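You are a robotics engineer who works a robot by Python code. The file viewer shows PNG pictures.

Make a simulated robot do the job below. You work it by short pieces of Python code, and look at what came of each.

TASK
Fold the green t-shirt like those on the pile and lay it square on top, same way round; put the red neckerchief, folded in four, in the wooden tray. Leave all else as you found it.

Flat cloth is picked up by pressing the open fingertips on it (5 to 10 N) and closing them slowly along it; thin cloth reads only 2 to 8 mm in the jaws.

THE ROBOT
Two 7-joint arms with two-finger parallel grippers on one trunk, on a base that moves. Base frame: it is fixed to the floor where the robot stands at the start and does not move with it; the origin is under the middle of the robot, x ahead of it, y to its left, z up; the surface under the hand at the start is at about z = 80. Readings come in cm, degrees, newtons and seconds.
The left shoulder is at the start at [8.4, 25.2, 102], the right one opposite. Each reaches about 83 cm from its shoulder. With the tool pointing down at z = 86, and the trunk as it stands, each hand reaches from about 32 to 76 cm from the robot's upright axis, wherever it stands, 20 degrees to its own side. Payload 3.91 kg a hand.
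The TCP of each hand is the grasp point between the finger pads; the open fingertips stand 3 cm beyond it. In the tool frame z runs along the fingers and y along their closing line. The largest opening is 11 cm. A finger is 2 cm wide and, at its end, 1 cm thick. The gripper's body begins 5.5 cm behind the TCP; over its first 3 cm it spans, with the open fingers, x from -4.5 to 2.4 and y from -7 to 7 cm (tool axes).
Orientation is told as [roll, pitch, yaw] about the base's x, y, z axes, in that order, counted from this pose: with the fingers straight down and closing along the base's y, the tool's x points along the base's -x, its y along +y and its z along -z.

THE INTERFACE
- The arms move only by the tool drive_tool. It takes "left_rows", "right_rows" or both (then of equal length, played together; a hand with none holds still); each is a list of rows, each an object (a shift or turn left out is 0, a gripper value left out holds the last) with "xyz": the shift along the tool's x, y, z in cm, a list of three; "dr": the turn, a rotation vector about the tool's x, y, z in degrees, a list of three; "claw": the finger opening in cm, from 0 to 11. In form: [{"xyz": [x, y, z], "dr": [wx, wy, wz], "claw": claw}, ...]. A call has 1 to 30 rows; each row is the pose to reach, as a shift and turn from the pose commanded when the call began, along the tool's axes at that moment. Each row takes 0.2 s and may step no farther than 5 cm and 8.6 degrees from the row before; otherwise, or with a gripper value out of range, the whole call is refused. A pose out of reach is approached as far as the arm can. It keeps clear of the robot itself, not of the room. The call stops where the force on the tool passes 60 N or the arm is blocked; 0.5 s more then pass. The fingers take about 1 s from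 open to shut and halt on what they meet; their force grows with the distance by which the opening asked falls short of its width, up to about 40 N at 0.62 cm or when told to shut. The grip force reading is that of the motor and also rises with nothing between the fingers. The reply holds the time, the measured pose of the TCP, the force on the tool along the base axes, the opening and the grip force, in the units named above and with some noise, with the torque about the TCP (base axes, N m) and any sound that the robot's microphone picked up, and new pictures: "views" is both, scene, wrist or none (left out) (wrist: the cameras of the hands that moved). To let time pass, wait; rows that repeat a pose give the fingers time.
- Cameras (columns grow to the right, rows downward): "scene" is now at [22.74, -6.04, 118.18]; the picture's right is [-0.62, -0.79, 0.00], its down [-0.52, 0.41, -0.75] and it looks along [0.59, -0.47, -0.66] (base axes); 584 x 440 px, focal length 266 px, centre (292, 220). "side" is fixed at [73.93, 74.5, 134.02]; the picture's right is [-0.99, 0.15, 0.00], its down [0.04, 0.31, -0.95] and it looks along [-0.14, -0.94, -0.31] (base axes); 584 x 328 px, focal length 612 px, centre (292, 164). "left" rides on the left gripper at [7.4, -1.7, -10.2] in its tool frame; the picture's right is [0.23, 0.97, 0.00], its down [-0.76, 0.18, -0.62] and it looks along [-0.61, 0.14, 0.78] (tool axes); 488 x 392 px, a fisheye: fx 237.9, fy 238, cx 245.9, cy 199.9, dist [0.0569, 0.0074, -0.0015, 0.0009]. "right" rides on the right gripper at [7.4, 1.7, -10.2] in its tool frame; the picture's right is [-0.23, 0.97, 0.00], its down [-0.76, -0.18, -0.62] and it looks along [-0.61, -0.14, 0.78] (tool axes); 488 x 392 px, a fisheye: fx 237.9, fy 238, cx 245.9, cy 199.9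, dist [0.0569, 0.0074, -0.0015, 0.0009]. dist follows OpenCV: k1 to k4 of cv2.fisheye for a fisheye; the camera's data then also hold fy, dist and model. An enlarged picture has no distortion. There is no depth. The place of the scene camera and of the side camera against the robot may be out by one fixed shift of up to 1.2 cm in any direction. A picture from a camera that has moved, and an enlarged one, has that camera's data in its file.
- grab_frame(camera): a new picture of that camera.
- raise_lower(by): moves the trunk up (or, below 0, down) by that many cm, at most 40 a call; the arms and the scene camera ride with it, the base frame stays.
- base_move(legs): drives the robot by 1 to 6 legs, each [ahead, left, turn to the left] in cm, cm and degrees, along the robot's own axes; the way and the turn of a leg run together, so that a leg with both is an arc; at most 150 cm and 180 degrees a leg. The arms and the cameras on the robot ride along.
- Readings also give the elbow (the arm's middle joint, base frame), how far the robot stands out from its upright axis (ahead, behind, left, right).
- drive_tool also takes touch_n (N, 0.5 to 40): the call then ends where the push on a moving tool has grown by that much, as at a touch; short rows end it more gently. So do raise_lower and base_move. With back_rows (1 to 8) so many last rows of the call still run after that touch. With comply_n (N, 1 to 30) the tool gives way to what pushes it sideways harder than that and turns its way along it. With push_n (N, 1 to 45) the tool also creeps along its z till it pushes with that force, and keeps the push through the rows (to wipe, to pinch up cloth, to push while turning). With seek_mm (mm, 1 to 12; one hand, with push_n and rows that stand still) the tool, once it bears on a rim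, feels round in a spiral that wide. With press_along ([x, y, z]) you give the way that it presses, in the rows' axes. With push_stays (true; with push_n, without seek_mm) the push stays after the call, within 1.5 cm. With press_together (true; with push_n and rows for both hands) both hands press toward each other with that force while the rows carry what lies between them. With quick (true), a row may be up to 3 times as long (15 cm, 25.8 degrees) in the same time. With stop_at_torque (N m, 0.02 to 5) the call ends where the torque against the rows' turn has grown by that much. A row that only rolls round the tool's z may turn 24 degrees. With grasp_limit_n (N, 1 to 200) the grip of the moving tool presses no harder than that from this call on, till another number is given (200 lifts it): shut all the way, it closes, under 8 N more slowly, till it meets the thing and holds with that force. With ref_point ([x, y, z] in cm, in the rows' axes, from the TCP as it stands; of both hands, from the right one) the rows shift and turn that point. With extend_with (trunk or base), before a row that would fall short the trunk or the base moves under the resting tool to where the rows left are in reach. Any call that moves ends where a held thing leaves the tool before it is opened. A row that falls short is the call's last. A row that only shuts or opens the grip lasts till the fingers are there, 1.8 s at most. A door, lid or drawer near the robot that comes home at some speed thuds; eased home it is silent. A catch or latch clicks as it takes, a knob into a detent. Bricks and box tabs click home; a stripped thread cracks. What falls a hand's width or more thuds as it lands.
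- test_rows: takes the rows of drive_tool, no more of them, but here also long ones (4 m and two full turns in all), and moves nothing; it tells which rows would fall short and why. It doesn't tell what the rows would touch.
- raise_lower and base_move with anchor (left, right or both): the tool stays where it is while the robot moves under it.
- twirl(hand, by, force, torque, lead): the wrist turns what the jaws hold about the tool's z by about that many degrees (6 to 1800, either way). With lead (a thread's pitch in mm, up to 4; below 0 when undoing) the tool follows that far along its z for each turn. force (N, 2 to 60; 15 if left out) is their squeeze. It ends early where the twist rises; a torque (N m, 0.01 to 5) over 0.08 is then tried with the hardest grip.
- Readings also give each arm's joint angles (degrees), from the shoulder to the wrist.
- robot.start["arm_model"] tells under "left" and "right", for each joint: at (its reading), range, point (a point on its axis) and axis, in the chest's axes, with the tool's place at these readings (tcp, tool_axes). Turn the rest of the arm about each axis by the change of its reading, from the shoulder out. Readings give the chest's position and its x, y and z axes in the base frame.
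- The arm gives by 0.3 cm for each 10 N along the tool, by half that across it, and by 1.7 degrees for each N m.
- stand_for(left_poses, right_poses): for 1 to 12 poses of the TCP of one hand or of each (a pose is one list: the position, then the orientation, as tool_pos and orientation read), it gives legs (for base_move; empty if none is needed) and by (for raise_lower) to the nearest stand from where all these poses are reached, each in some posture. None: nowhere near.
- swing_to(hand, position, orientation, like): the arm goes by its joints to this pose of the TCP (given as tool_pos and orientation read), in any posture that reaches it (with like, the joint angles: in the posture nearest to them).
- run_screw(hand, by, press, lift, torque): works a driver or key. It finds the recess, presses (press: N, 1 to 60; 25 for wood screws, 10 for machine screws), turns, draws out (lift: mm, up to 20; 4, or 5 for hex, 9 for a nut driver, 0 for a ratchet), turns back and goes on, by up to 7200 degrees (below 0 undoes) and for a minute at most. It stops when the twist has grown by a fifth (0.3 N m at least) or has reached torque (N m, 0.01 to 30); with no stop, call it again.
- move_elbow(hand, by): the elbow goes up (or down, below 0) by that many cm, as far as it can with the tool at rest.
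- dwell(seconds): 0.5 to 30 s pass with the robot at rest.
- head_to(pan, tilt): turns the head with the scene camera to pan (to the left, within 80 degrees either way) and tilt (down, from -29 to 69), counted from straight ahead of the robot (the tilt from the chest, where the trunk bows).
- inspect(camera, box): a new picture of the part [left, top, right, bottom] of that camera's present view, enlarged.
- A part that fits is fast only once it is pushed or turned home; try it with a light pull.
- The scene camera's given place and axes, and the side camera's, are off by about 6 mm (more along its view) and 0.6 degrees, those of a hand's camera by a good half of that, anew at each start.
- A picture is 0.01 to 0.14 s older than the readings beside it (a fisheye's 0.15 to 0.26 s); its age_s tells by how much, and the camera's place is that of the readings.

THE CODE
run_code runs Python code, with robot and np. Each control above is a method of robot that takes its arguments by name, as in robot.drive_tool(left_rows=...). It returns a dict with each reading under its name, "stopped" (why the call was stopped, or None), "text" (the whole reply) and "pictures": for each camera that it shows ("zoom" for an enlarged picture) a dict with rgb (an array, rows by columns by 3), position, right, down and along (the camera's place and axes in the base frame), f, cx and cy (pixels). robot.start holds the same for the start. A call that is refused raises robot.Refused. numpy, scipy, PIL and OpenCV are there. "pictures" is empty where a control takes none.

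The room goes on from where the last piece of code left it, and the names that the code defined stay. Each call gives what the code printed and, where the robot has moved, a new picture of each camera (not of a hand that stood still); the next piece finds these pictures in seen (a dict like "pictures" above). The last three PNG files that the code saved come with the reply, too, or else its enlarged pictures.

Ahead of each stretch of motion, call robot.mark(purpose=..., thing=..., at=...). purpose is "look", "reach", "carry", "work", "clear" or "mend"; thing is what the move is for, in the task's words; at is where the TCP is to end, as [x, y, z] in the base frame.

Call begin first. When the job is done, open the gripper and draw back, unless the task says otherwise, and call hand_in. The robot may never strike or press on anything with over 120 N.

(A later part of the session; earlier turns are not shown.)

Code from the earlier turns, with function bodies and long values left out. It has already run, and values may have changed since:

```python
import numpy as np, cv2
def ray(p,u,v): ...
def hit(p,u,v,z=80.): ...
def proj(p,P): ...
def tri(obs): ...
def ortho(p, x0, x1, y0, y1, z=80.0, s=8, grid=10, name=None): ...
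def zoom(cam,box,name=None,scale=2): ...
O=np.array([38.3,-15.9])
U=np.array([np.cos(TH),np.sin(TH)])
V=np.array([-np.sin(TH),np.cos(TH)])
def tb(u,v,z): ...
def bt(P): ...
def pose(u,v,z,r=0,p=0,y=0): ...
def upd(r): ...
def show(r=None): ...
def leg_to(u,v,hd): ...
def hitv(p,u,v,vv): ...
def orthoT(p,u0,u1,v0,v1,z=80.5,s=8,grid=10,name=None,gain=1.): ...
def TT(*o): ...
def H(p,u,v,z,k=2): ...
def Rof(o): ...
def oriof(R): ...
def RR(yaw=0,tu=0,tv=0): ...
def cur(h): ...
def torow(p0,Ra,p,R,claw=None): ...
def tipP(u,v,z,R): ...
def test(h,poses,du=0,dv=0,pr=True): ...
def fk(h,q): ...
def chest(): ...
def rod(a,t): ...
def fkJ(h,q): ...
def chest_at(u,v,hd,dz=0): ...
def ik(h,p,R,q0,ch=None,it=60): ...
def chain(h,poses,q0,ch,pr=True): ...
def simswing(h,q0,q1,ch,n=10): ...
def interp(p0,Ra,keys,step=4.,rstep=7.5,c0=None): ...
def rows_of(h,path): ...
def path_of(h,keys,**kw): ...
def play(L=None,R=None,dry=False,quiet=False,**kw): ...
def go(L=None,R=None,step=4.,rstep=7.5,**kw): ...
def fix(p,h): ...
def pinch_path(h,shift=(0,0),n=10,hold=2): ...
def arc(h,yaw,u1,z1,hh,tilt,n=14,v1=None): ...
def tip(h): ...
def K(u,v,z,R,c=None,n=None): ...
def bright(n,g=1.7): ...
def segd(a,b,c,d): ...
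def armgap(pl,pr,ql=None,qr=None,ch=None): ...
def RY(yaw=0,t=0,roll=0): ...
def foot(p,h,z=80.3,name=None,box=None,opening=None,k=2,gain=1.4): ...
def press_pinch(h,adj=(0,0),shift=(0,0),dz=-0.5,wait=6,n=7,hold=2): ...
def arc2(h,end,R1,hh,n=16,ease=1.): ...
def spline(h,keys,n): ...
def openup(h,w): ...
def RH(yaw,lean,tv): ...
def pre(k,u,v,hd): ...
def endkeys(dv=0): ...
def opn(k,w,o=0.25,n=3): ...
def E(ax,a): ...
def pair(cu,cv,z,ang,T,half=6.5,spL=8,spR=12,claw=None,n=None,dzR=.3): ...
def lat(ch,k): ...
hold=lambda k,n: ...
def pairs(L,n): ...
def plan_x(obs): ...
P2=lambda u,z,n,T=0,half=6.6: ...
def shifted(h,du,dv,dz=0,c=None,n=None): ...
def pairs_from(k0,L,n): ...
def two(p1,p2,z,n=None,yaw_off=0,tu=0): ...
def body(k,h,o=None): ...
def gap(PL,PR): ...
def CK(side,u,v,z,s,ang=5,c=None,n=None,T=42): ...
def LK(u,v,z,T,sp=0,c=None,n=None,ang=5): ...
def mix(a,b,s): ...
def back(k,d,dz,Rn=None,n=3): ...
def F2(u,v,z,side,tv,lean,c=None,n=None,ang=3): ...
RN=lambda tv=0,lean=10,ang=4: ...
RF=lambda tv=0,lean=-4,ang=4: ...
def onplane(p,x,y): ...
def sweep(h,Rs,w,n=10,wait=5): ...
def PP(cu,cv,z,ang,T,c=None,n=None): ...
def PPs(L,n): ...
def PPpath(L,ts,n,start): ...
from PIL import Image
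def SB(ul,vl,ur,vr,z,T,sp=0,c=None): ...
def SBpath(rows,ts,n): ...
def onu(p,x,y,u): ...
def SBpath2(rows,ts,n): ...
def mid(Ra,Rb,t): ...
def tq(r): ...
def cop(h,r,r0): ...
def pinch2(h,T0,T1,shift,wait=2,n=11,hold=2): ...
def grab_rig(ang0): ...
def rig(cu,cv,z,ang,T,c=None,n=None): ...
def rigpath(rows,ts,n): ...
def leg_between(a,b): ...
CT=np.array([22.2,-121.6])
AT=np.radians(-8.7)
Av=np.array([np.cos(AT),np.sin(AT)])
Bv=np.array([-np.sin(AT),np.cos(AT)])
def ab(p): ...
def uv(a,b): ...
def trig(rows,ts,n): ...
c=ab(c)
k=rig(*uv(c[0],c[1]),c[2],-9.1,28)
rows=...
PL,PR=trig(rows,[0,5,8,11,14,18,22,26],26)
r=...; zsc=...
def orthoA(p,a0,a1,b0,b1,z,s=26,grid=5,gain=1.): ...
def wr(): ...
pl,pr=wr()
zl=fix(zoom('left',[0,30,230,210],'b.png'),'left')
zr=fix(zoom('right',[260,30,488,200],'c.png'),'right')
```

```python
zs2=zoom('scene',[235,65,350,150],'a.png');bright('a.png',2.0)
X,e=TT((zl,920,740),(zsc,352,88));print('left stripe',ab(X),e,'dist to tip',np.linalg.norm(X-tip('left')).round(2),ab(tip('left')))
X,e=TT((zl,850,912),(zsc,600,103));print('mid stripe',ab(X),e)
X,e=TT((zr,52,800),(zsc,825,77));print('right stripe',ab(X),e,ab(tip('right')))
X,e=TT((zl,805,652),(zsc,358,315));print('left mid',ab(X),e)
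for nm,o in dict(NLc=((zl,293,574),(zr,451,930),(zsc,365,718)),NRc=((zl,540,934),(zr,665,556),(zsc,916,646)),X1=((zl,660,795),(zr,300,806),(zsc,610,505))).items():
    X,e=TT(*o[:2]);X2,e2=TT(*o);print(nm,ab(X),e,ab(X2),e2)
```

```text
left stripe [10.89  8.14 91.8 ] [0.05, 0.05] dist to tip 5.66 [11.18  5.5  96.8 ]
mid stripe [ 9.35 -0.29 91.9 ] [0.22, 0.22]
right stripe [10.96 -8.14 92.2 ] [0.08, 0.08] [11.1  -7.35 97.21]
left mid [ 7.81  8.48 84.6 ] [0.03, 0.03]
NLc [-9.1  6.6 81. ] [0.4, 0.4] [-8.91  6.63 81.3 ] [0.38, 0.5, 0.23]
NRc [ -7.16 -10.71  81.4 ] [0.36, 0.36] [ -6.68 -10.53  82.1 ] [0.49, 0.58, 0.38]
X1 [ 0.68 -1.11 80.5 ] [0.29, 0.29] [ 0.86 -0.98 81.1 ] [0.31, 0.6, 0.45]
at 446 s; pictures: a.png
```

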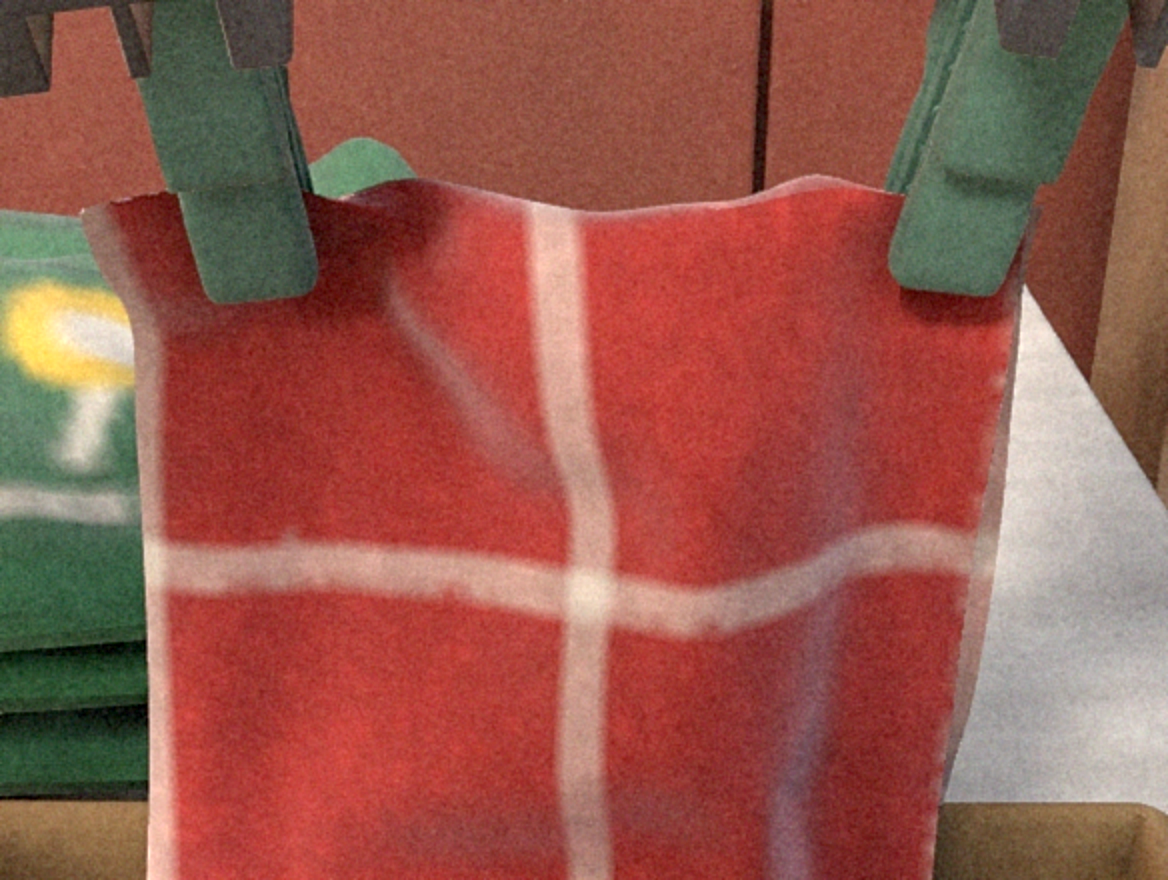

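```python
c=ab((tip('left')+tip('right'))/2)
rows=[(*c,-7.3,22),(11.3,-0.1,95.1,-0.3,22),(8.8,-0.4,94.9,-0.3,24),(4,-1.0,93.3,-0.3,27),(-0.4,-1.6,88.9,-0.3,30),(-2.8,-1.9,84.6,-0.3,32),(-3.5,-2.0,82.9,-0.3,32)]
PL,PR=trig(rows,[0,5,8,12,16,20,23],23)
for h,P in(('left',PL),('right',PR)):
    m=99
    for k in P[-6:]:
        G=np.array([ab(bt(g)) for g in body(k,h,0.3)]);rim=((np.abs(G[:,0])>12.2)&(np.abs(G[:,0])<13.8)&(np.abs(G[:,1])<14.3))|((np.abs(G[:,1])>12.7)&(np.abs(G[:,1])<14.3)&(np.abs(G[:,0])<13.8))
        if rim.any(): m=min(m,G[rim,2].min())
    print(h,'lowest over rim',m)
r=play(PL,PR,dry=True)
if 'every row' in r['text']:
    robot.mark(purpose='work',thing='red neckerchief',at=[float(x) for x in PR[-1][0]])
    r=play(PL,PR);print(ab(tip('left')),ab(tip('right')))
    pl,pr=wr()
    zl=fix(zoom('left',[130,50,370,230]),'left');zr=fix(zoom('right',[120,40,360,220]),'right')
    im=np.hstack([zl['rgb'],zr['rgb']]).astype(float);Image.fromarray(np.clip(im*1.8,0,255).astype(np.uint8)).resize((1464,732),Image.LANCZOS).save('b.png')
    zsc=zoom('scene',[195,115,385,255],'a.png');bright('a.png',2.0)
    zoom('side',[135,85,245,150],'c.png');bright('c.png',1.7)
```

```text
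left lowest over rim 86.85
right lowest over rim 86.25
23 rows: every row is in reach
t 451.0 stopped None
left uvz [  17.04 -116.24   85.28] ori [31.8, -6.0, -83.2] F [0.1, 1.4, 0.1] open 0.25 grip 40.1 q [131.5, 22.4, -101.6, 104.2, 61.9, -74.3, 5.4]
right uvz [  16.63 -129.99   85.7 ] ori [-31.6, -7.6, 105.2] F [0.2, -0.2, -0.1] open 0.34 grip 4.4 q [119.6, 33.8, -86.5, 105.0, 62.7, -69.6, -26.5]
base uv [ -40.7 -113. ] 1.2 chest [23.53, -133.89, 104.08] bow 34.1
TEXT ["left joints allow a turn about the tool's z of: [190.0, -230.0]", "right joints allow a turn about the tool's z of: [260.0, -150.0]"]
[-4.31  4.41 82.74] [-2.8  -8.42 83.17]
at 451 s; pictures: scene, right, left, side, b.png, a.png, c.png
```

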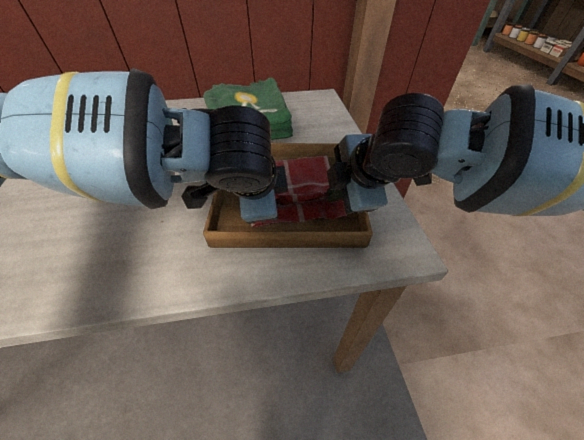

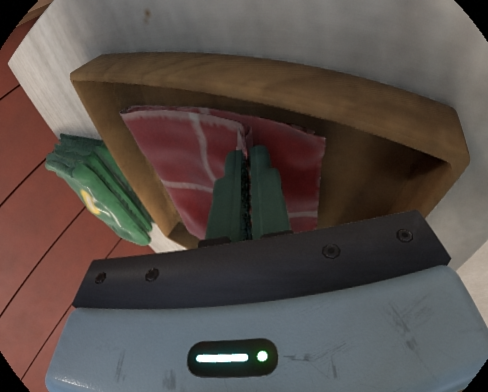

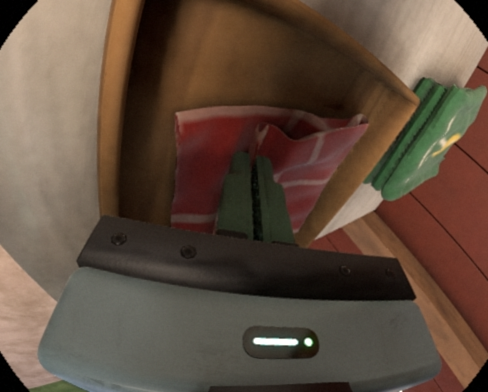

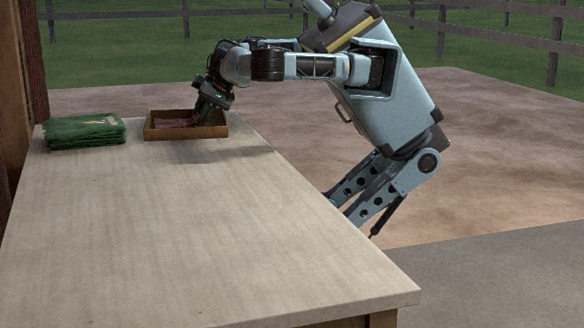

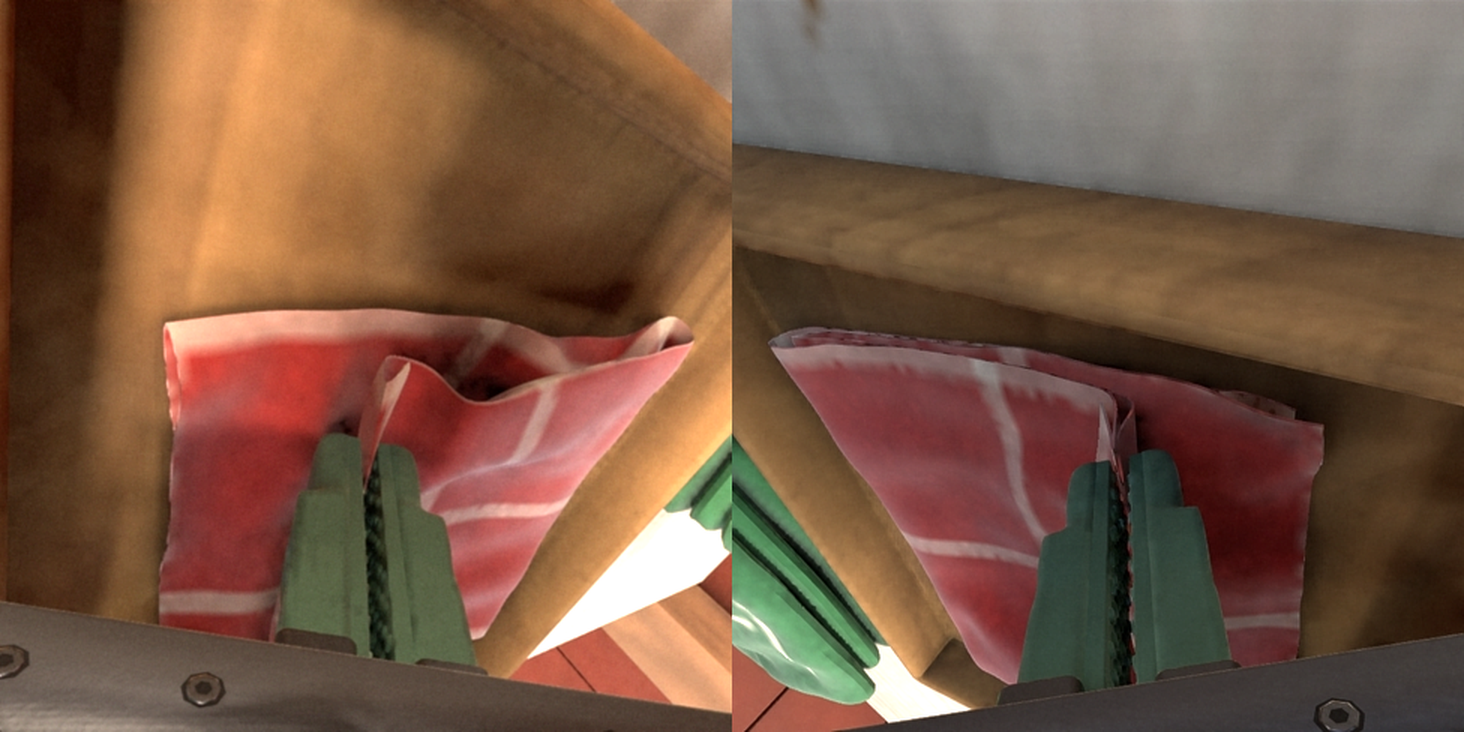

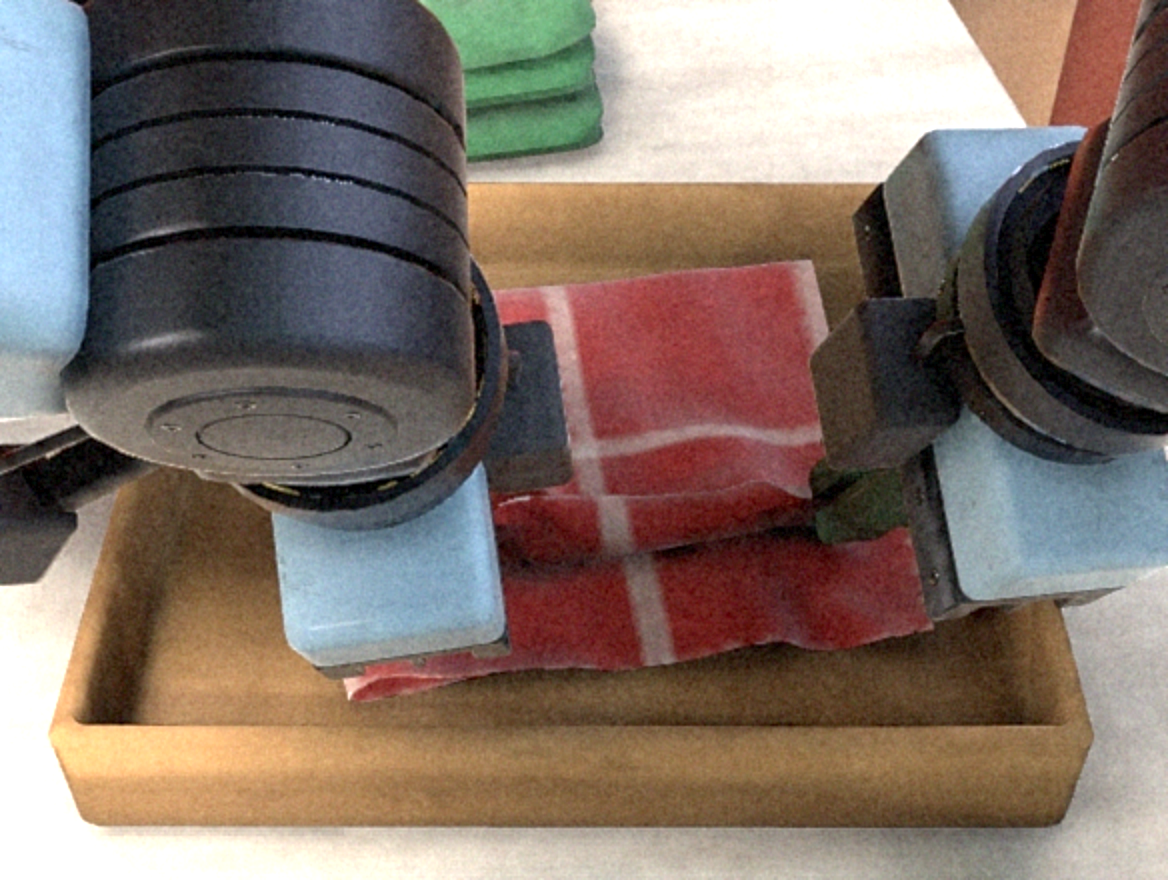

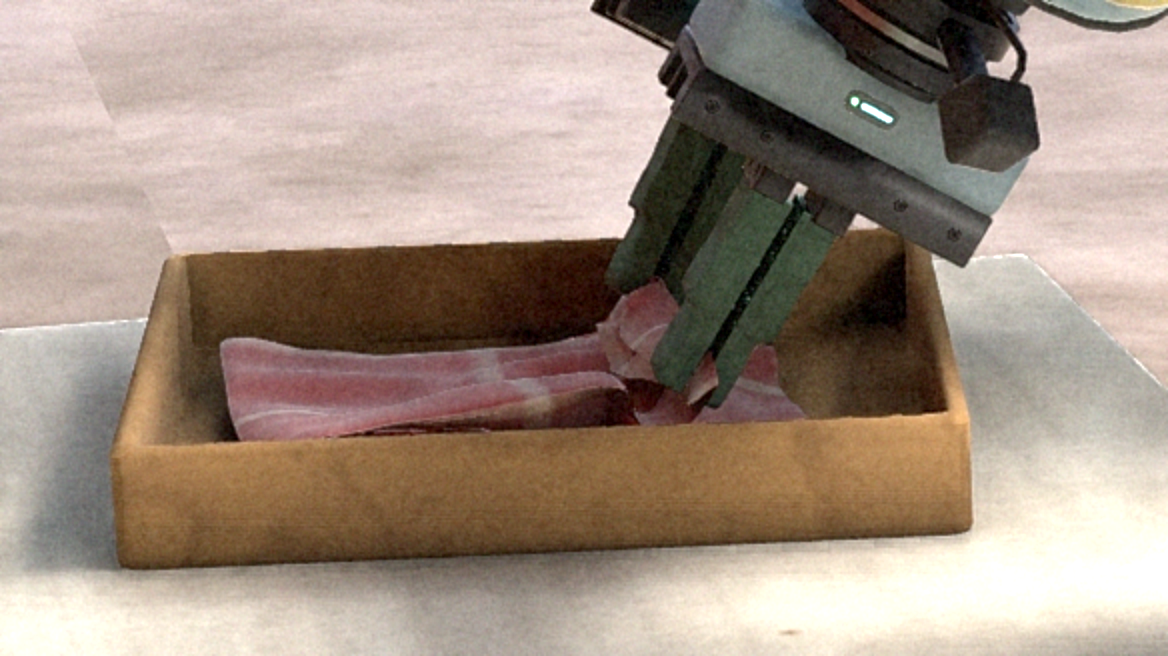

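```python
k=976/732
print('L lower s1',ab(H(zl,492*k,328*k,81.0)),'top stripe',[ab(H(zl,548*k,385*k,z)) for z in(83,84)],'corner',ab(H(zl,165*k,323*k,81.3)))
print('R lower s1',ab(H(zr,280*k,353*k,81.3)),'top stripe',[ab(H(zr,251*k,368*k,z)) for z in(82,82.7)],'corner',ab(H(zr,590*k,425*k,82.0)),ab(H(zr,563*k,408*k,81.2)))
zs=zoom('side',[135,85,245,150])
print('top stripe L tri',ab(TT((zl,548*k,385*k),(zs,535,400))[0]))
print('cross',ab(H(zsc,590,449,81.8)),'right end',ab(H(zsc,815,435,81.8)),'fold R',ab(H(zsc,812,261,82.3)),'near mid',ab(H(zsc,658,663,81)))
```

```text
L lower s1 [-0.29  7.85 81.  ] top stripe [array([ 0.49,  7.36, 83.  ]), array([-1.11,  7.92, 84.  ])] corner [-9.26  6.98 81.3 ]
R lower s1 [  1.79 -10.35  81.3 ] top stripe [array([  2.27, -10.17,  82.  ]), array([  1.53, -10.69,  82.7 ])] corner [ -6.93 -10.87  82.  ] [ -6.17 -10.56  81.2 ]
top stripe L tri [-0.47  7.72 83.9 ]
cross [ 2.14e+00 -8.00e-02  8.18e+01] right end [ 3.   -7.73 81.8 ] fold R [12.52 -8.4  82.3 ] near mid [-6.74 -2.25 81.  ]
at 451 s; pictures: 726_zoom.png
```

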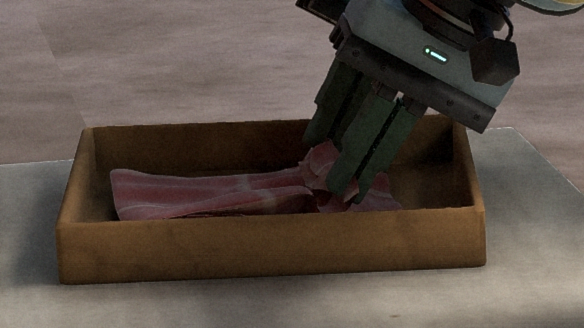

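```python
kl,kr=cur('left'),cur('right')
oL=opn(kl,2.2,.25,3);oR=opn(kr,2.2,.34,3)
bL=back(oL,2.0,2.0);bR=back(oR,2.0,2.0)
RLs=pair(0,0,0,-1.2,-1.5,6,4,4)[0][1];RRs=pair(0,0,0,-1.2,-1.5,6,4,4)[1][1]
hL=K(*uv(-0.5,6.0),87.5,RLs,2.2,6);hR=K(*uv(1.0,-8.6),87.8,RRs,2.2,6)
print(gap(path_of('left',[oL,bL,hL],step=4,rstep=7.5),path_of('right',[oR,bR,hR],step=4,rstep=7.5)))
r=go([oL,bL,hL],[oR,bR,hR],dry=True)
if 'every row' in r['text']:
    robot.mark(purpose='clear',thing='red neckerchief',at=[float(x) for x in hR[0]])
    go([oL,bL,hL],[oR,bR,hR])
    zl=fix(zoom('left',[110,30,390,230]),'left');zr=fix(zoom('right',[100,20,380,220]),'right')
    im=np.hstack([zl['rgb'],zr['rgb']]).astype(float);Image.fromarray(np.clip(im*1.8,0,255).astype(np.uint8)).resize((1464,732),Image.LANCZOS).save('b.png')
    zsc=zoom('scene',[215,135,365,245],'a.png');bright('a.png',2.2)
    zs=zoom('side',[145,100,230,145],'c.png');bright('c.png',1.9)
```

```text
[3.3, 3.3, 3.3, 3.5, 3.7, 3.9, 3.8, 3.7, 3.6, 3.5, 3.4, 3.3]
12 rows: every row is in reach
t 454.1 stopped None
left uvz [  22.71 -115.4    90.5 ] ori [-1.7, -4.1, -81.1] F [-0.3, -0.4, 0.3] open 2.16 grip 0.1 q [131.7, 11.6, -91.8, 59.8, 100.3, -91.1, -34.2]
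right uvz [  21.98 -130.5    90.75] ori [1.4, -4.3, 98.7] F [0.4, -0.4, -0.3] open 2.24 grip 0.2 q [127.4, 11.0, -82.4, 54.6, 92.3, -97.1, -53.0]
base uv [ -40.7 -113. ] 1.2 chest [23.54, -133.89, 104.03] bow 34.1
TEXT ["left joints allow a turn about the tool's z of: [130.0, -210.0]", "right joints allow a turn about the tool's z of: [220.0, -120.0]"]
at 454 s; pictures: scene, right, left, side, b.png, a.png, c.png
```

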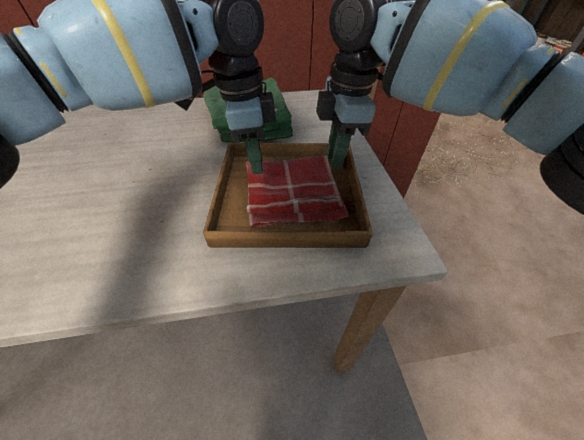

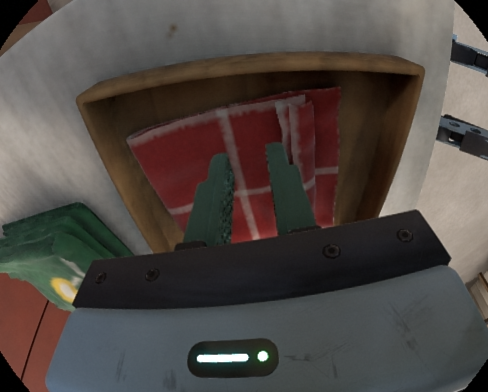

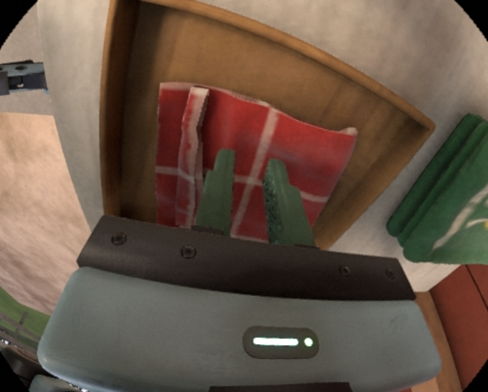

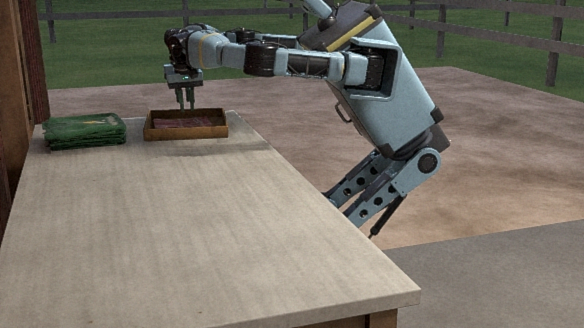

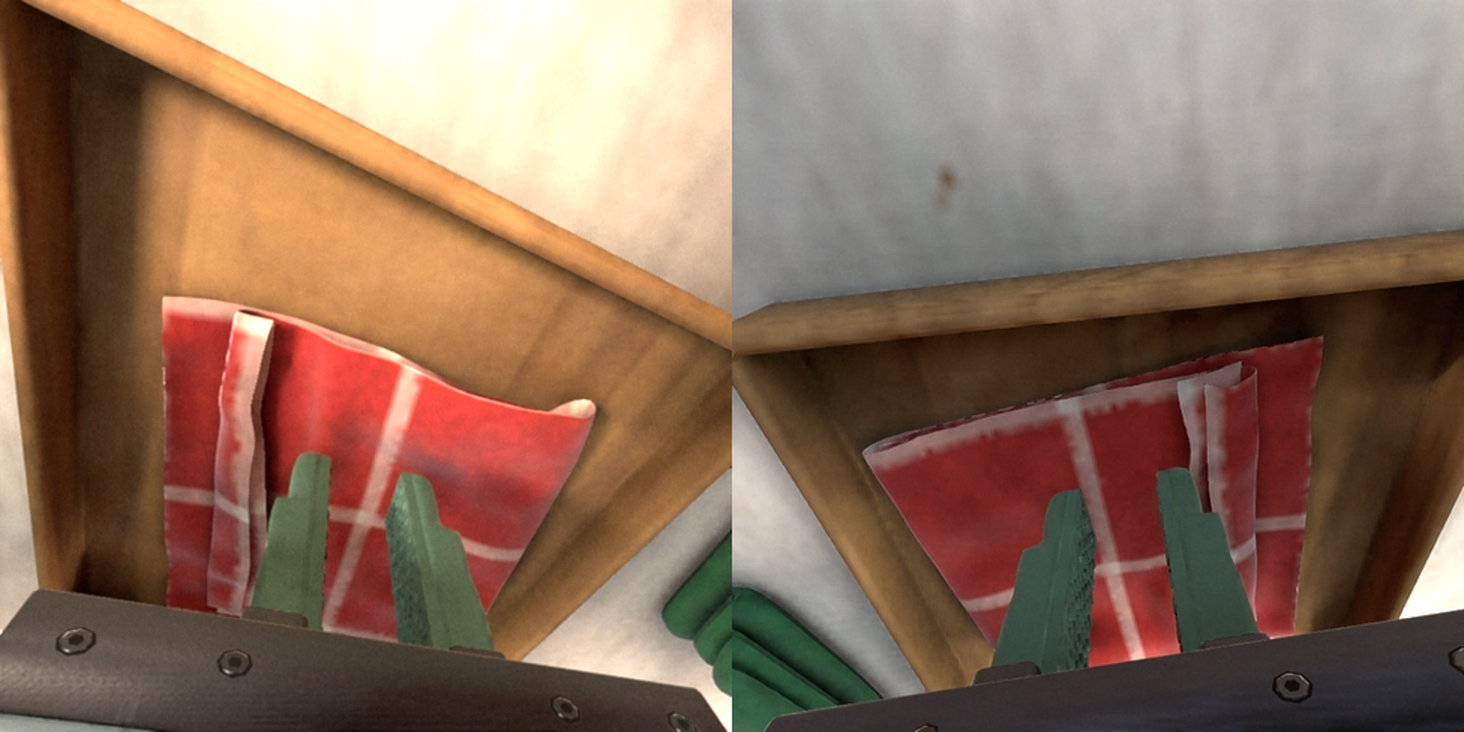

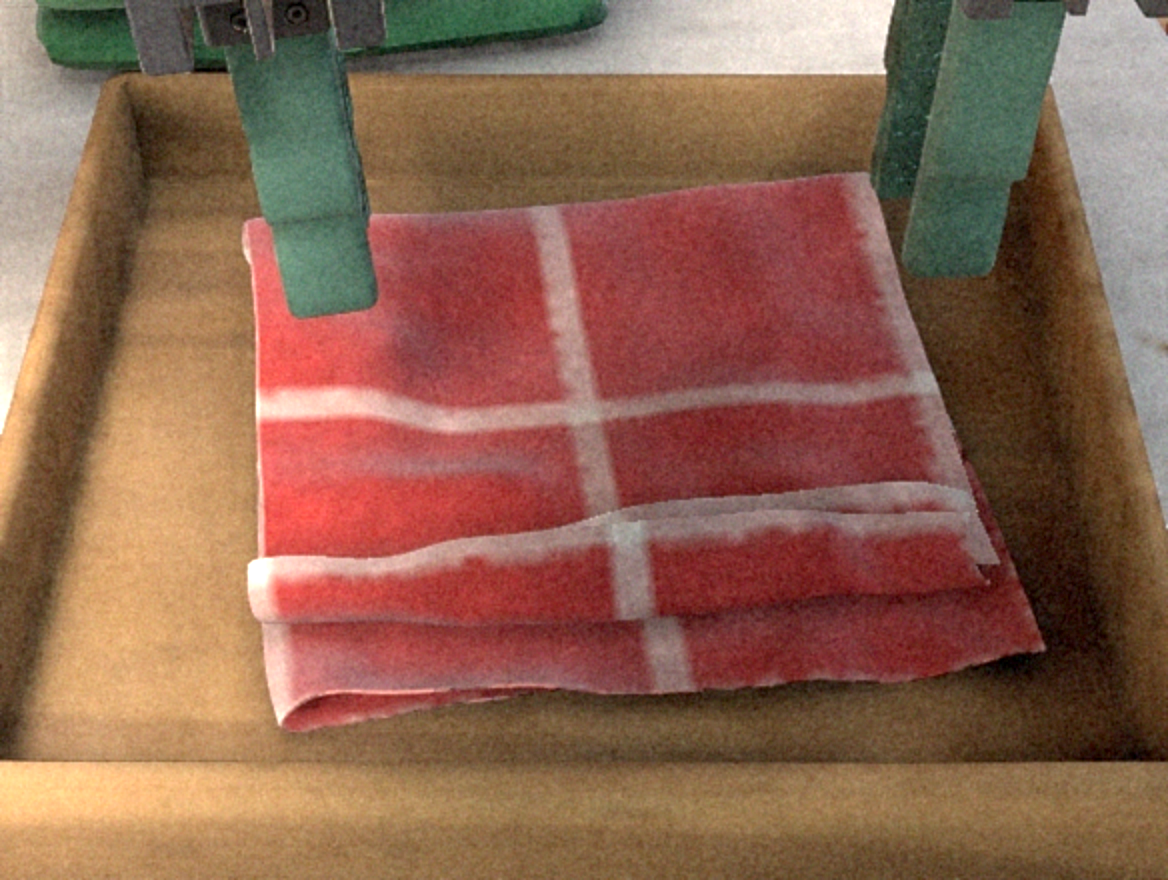

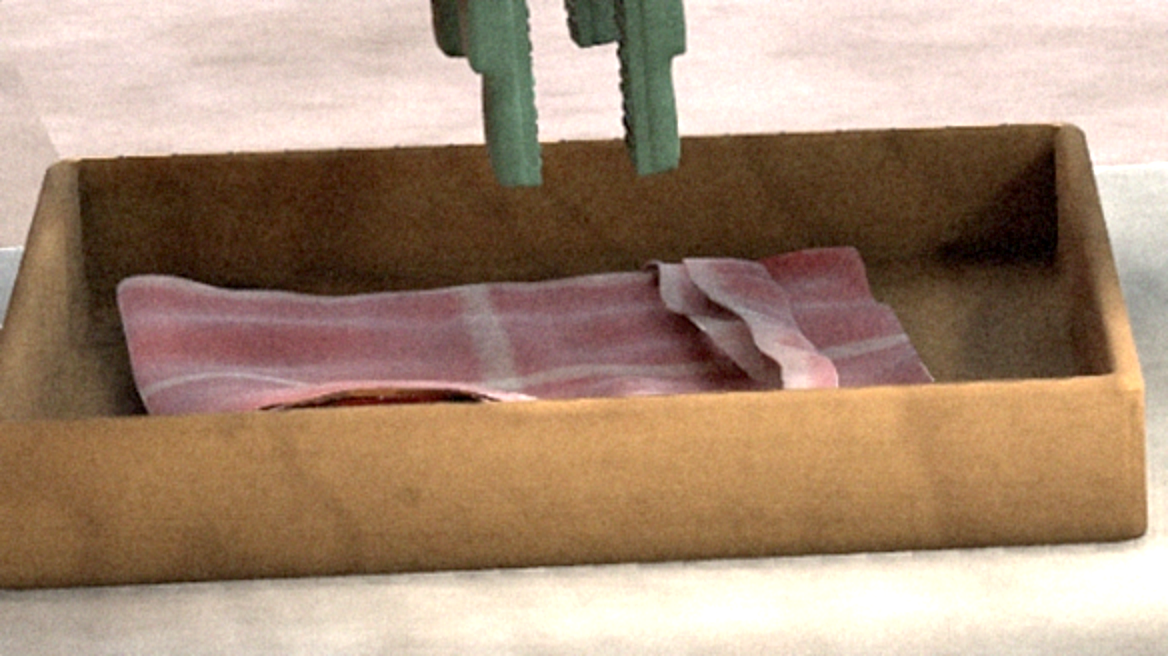

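```python
pl,pr=wr()
Image.fromarray(np.hstack([orthoA(pl,-14,14,-14,14,81.3,gain=1.5),orthoA(pr,-14,14,-14,14,81.6,gain=2.0)])).save('a.png')
k=976/732
print('L hem free',ab(TT((zl,274*k,322*k),(zsc,255,560))[0]),[ab(H(zl,274*k,322*k,z)) for z in(82,83)],'fold',ab(H(zl,236*k,313*k,82)),'corner',ab(H(zl,163*k,297*k,81.2)))
print('R hem free',ab(TT((zr,446*k,381*k),(zsc,965,490))[0]),[ab(H(zr,446*k,381*k,z)) for z in(82.5,83.3)],'fold',ab(H(zr,524*k,368*k,82.3)),'corner',ab(H(zr,590*k,337*k,82)))
```

```text
L hem free [-4.58  8.1  82.8 ] [array([-4.76,  7.97, 82.  ]), array([-4.71,  8.28, 83.  ])] fold [-6.05  7.77 82.  ] corner [-8.87  7.04 81.2 ]
R hem free [ -1.3  -10.01  82.  ] [array([ -1.41, -10.64,  82.5 ]), array([ -1.26, -10.92,  83.3 ])] fold [ -4.43 -10.69  82.3 ] corner [ -6.84 -11.47  82.  ]
at 454 s; pictures: a.png
```

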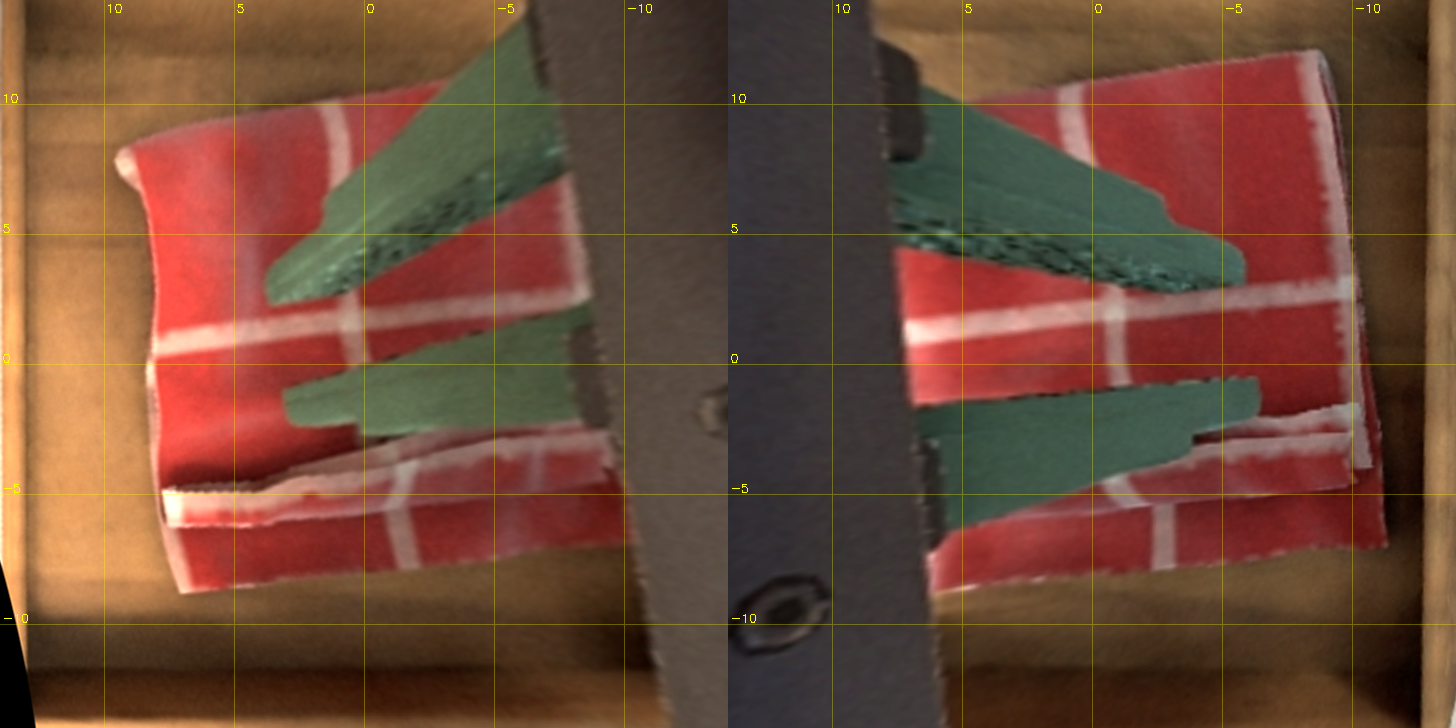

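```python
RLs=pair(0,0,0,-1.2,-2,6,4,4)[0][1];RRs=pair(0,0,0,-1.2,-1.5,6,4,4)[1][1]
dL=K(*uv(-2.0,5.7),82.0,RLs,1.6,5);dR=K(*uv(1.0,-8.2),82.4,RRs,1.6,5)
print(gap([dL[:3]],[dR[:3]]))
r=go([dL],[dR],dry=True)
if 'every row' in r['text']:
    robot.mark(purpose='work',thing='red neckerchief',at=[float(x) for x in dR[0]])
    go([dL],[dR]);print(ab(tip('left')),ab(tip('right')))
    zl=fix(zoom('left',[130,70,350,230]),'left');zr=fix(zoom('right',[160,60,380,220]),'right')
    im=np.hstack([zl['rgb'],zr['rgb']]).astype(float);Image.fromarray(np.clip(im*1.8,0,255).astype(np.uint8)).resize((1464,732),Image.LANCZOS).save('b.png')
    zsc=zoom('scene',[215,135,365,245],'a.png');bright('a.png',2.2)
```

```text
[2.8]
5 rows: every row is in reach
t 455.8 stopped None
left uvz [  21.2  -115.43   85.  ] ori [-1.6, -3.6, -81.6] F [0.1, -0.1, -0.1] open 1.57 grip 0.2 q [127.8, 13.7, -94.7, 66.6, 98.0, -85.7, -30.7]
right uvz [  22.   -130.05   85.4 ] ori [1.5, -3.9, 98.2] F [0.1, -0.2, -0.4] open 1.54 grip 0.1 q [123.3, 11.1, -85.1, 55.9, 90.7, -92.2, -51.9]
base uv [ -40.7 -113. ] 1.2 chest [23.55, -133.88, 104.02] bow 34.1
TEXT ["left joints allow a turn about the tool's z of: [140.0, -200.0]", "right joints allow a turn about the tool's z of: [220.0, -120.0]"]
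[-1.98  5.75 82.01] [ 0.98 -8.19 82.41]
at 456 s; pictures: scene, right, left, side, b.png, a.png
```

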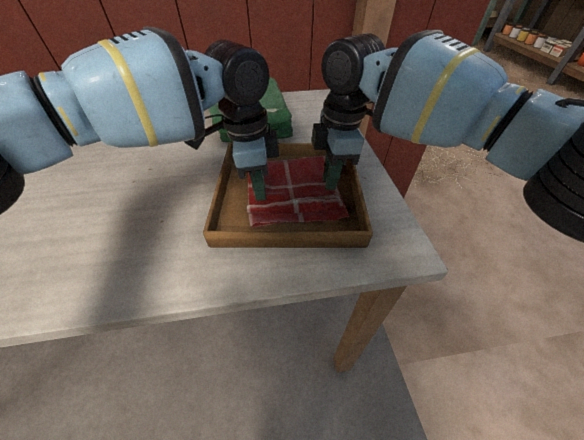

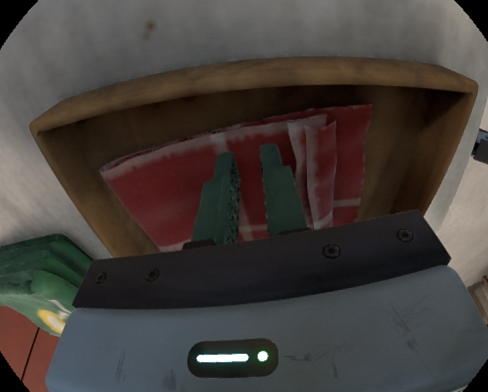

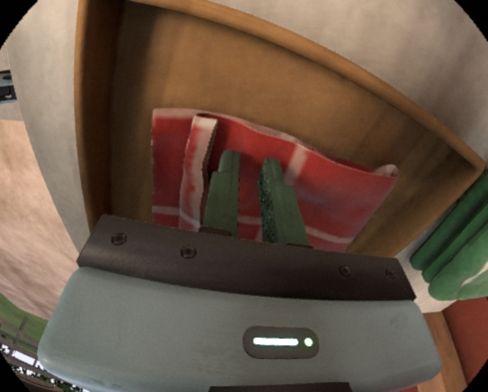

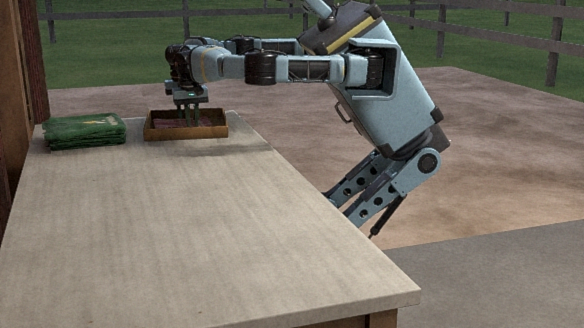

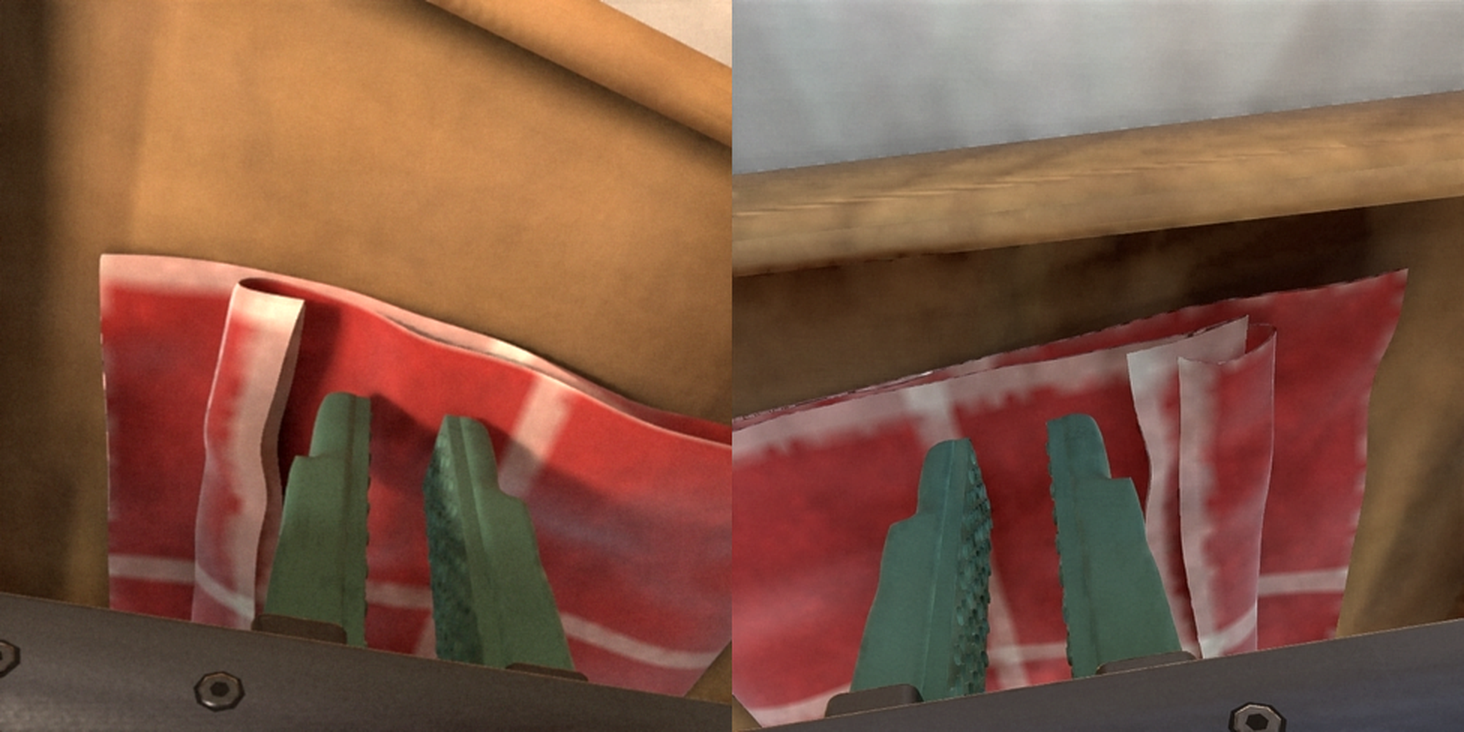

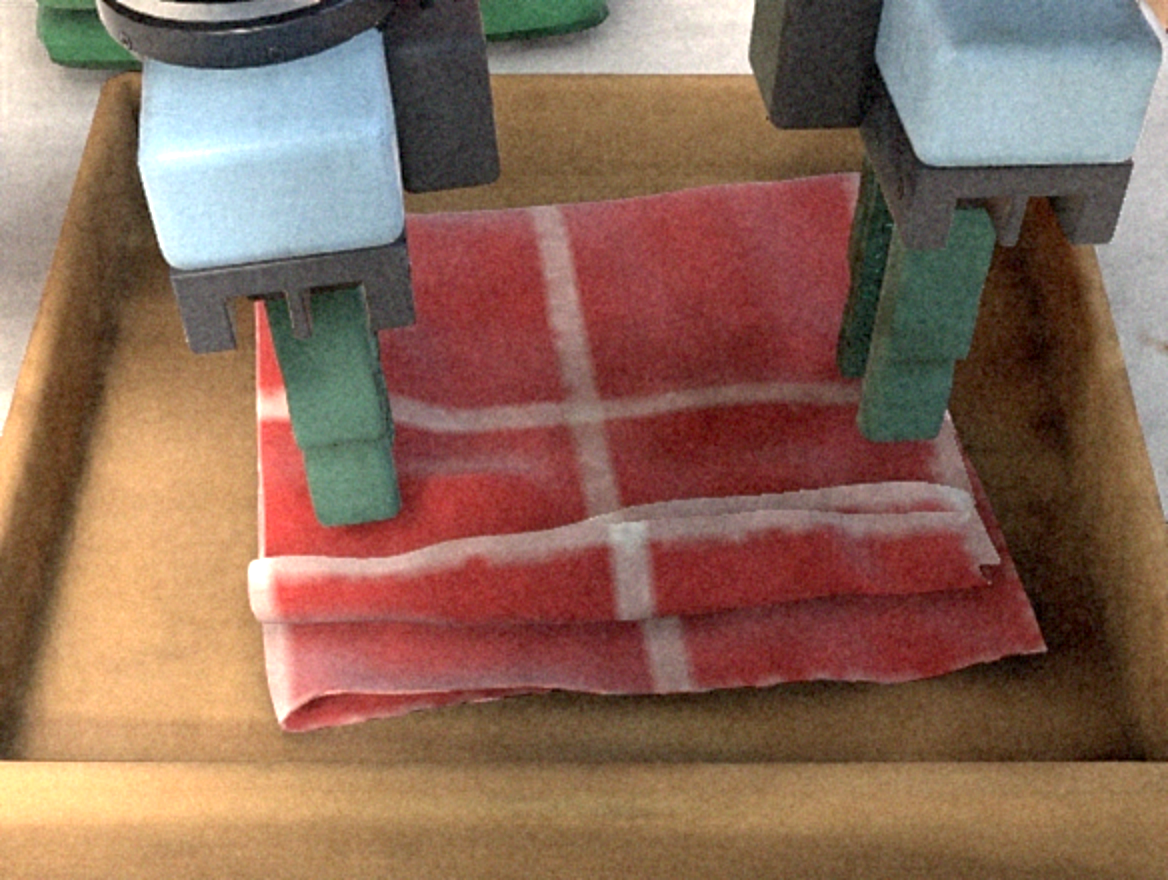

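```python
sL=sweep('left',RLs,8.2,n=11,wait=6);sR=sweep('right',RRs,9.8,n=11,wait=6)
robot.mark(purpose='work',thing='red neckerchief',at=[float(x) for x in sR[-1][0]])
go(sL,sR,push_n=5);print(ab(tip('left')),ab(tip('right')))
zl=fix(zoom('left',[110,70,390,230]),'left');zr=fix(zoom('right',[100,60,380,220]),'right')
im=np.hstack([zl['rgb'],zr['rgb']]).astype(float);Image.fromarray(np.clip(im*1.8,0,255).astype(np.uint8)).resize((1464,732),Image.LANCZOS).save('b.png')
zsc=zoom('scene',[215,135,365,245],'a.png');bright('a.png',2.2)
```

```text
left [-1.    0.02  0.03]
right [-1.    0.02  0.03]
t 459.6 stopped None
left uvz [  17.91 -115.49   83.9 ] ori [-1.5, -4.3, -81.2] F [1.2, 0.3, 4.5] open 8.2 grip 0.8 q [126.7, 17.3, -94.2, 77.2, 96.2, -83.8, -23.3]
right uvz [  17.94 -129.86   84.28] ori [1.0, -4.1, 98.5] F [1.2, 0.0, 4.4] open 9.77 grip 0.9 q [121.1, 18.2, -84.3, 72.3, 89.4, -91.3, -43.0]
base uv [ -40.7 -113. ] 1.2 chest [23.5, -133.88, 104.03] bow 34.1
TEXT ["left joints allow a turn about the tool's z of: [140.0, -200.0]", "right joints allow a turn about the tool's z of: [210.0, -120.0]"]
[-5.21  5.16 80.91] [-3.05 -8.6  81.29]
at 460 s; pictures: scene, right, left, side, b.png, a.png
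```

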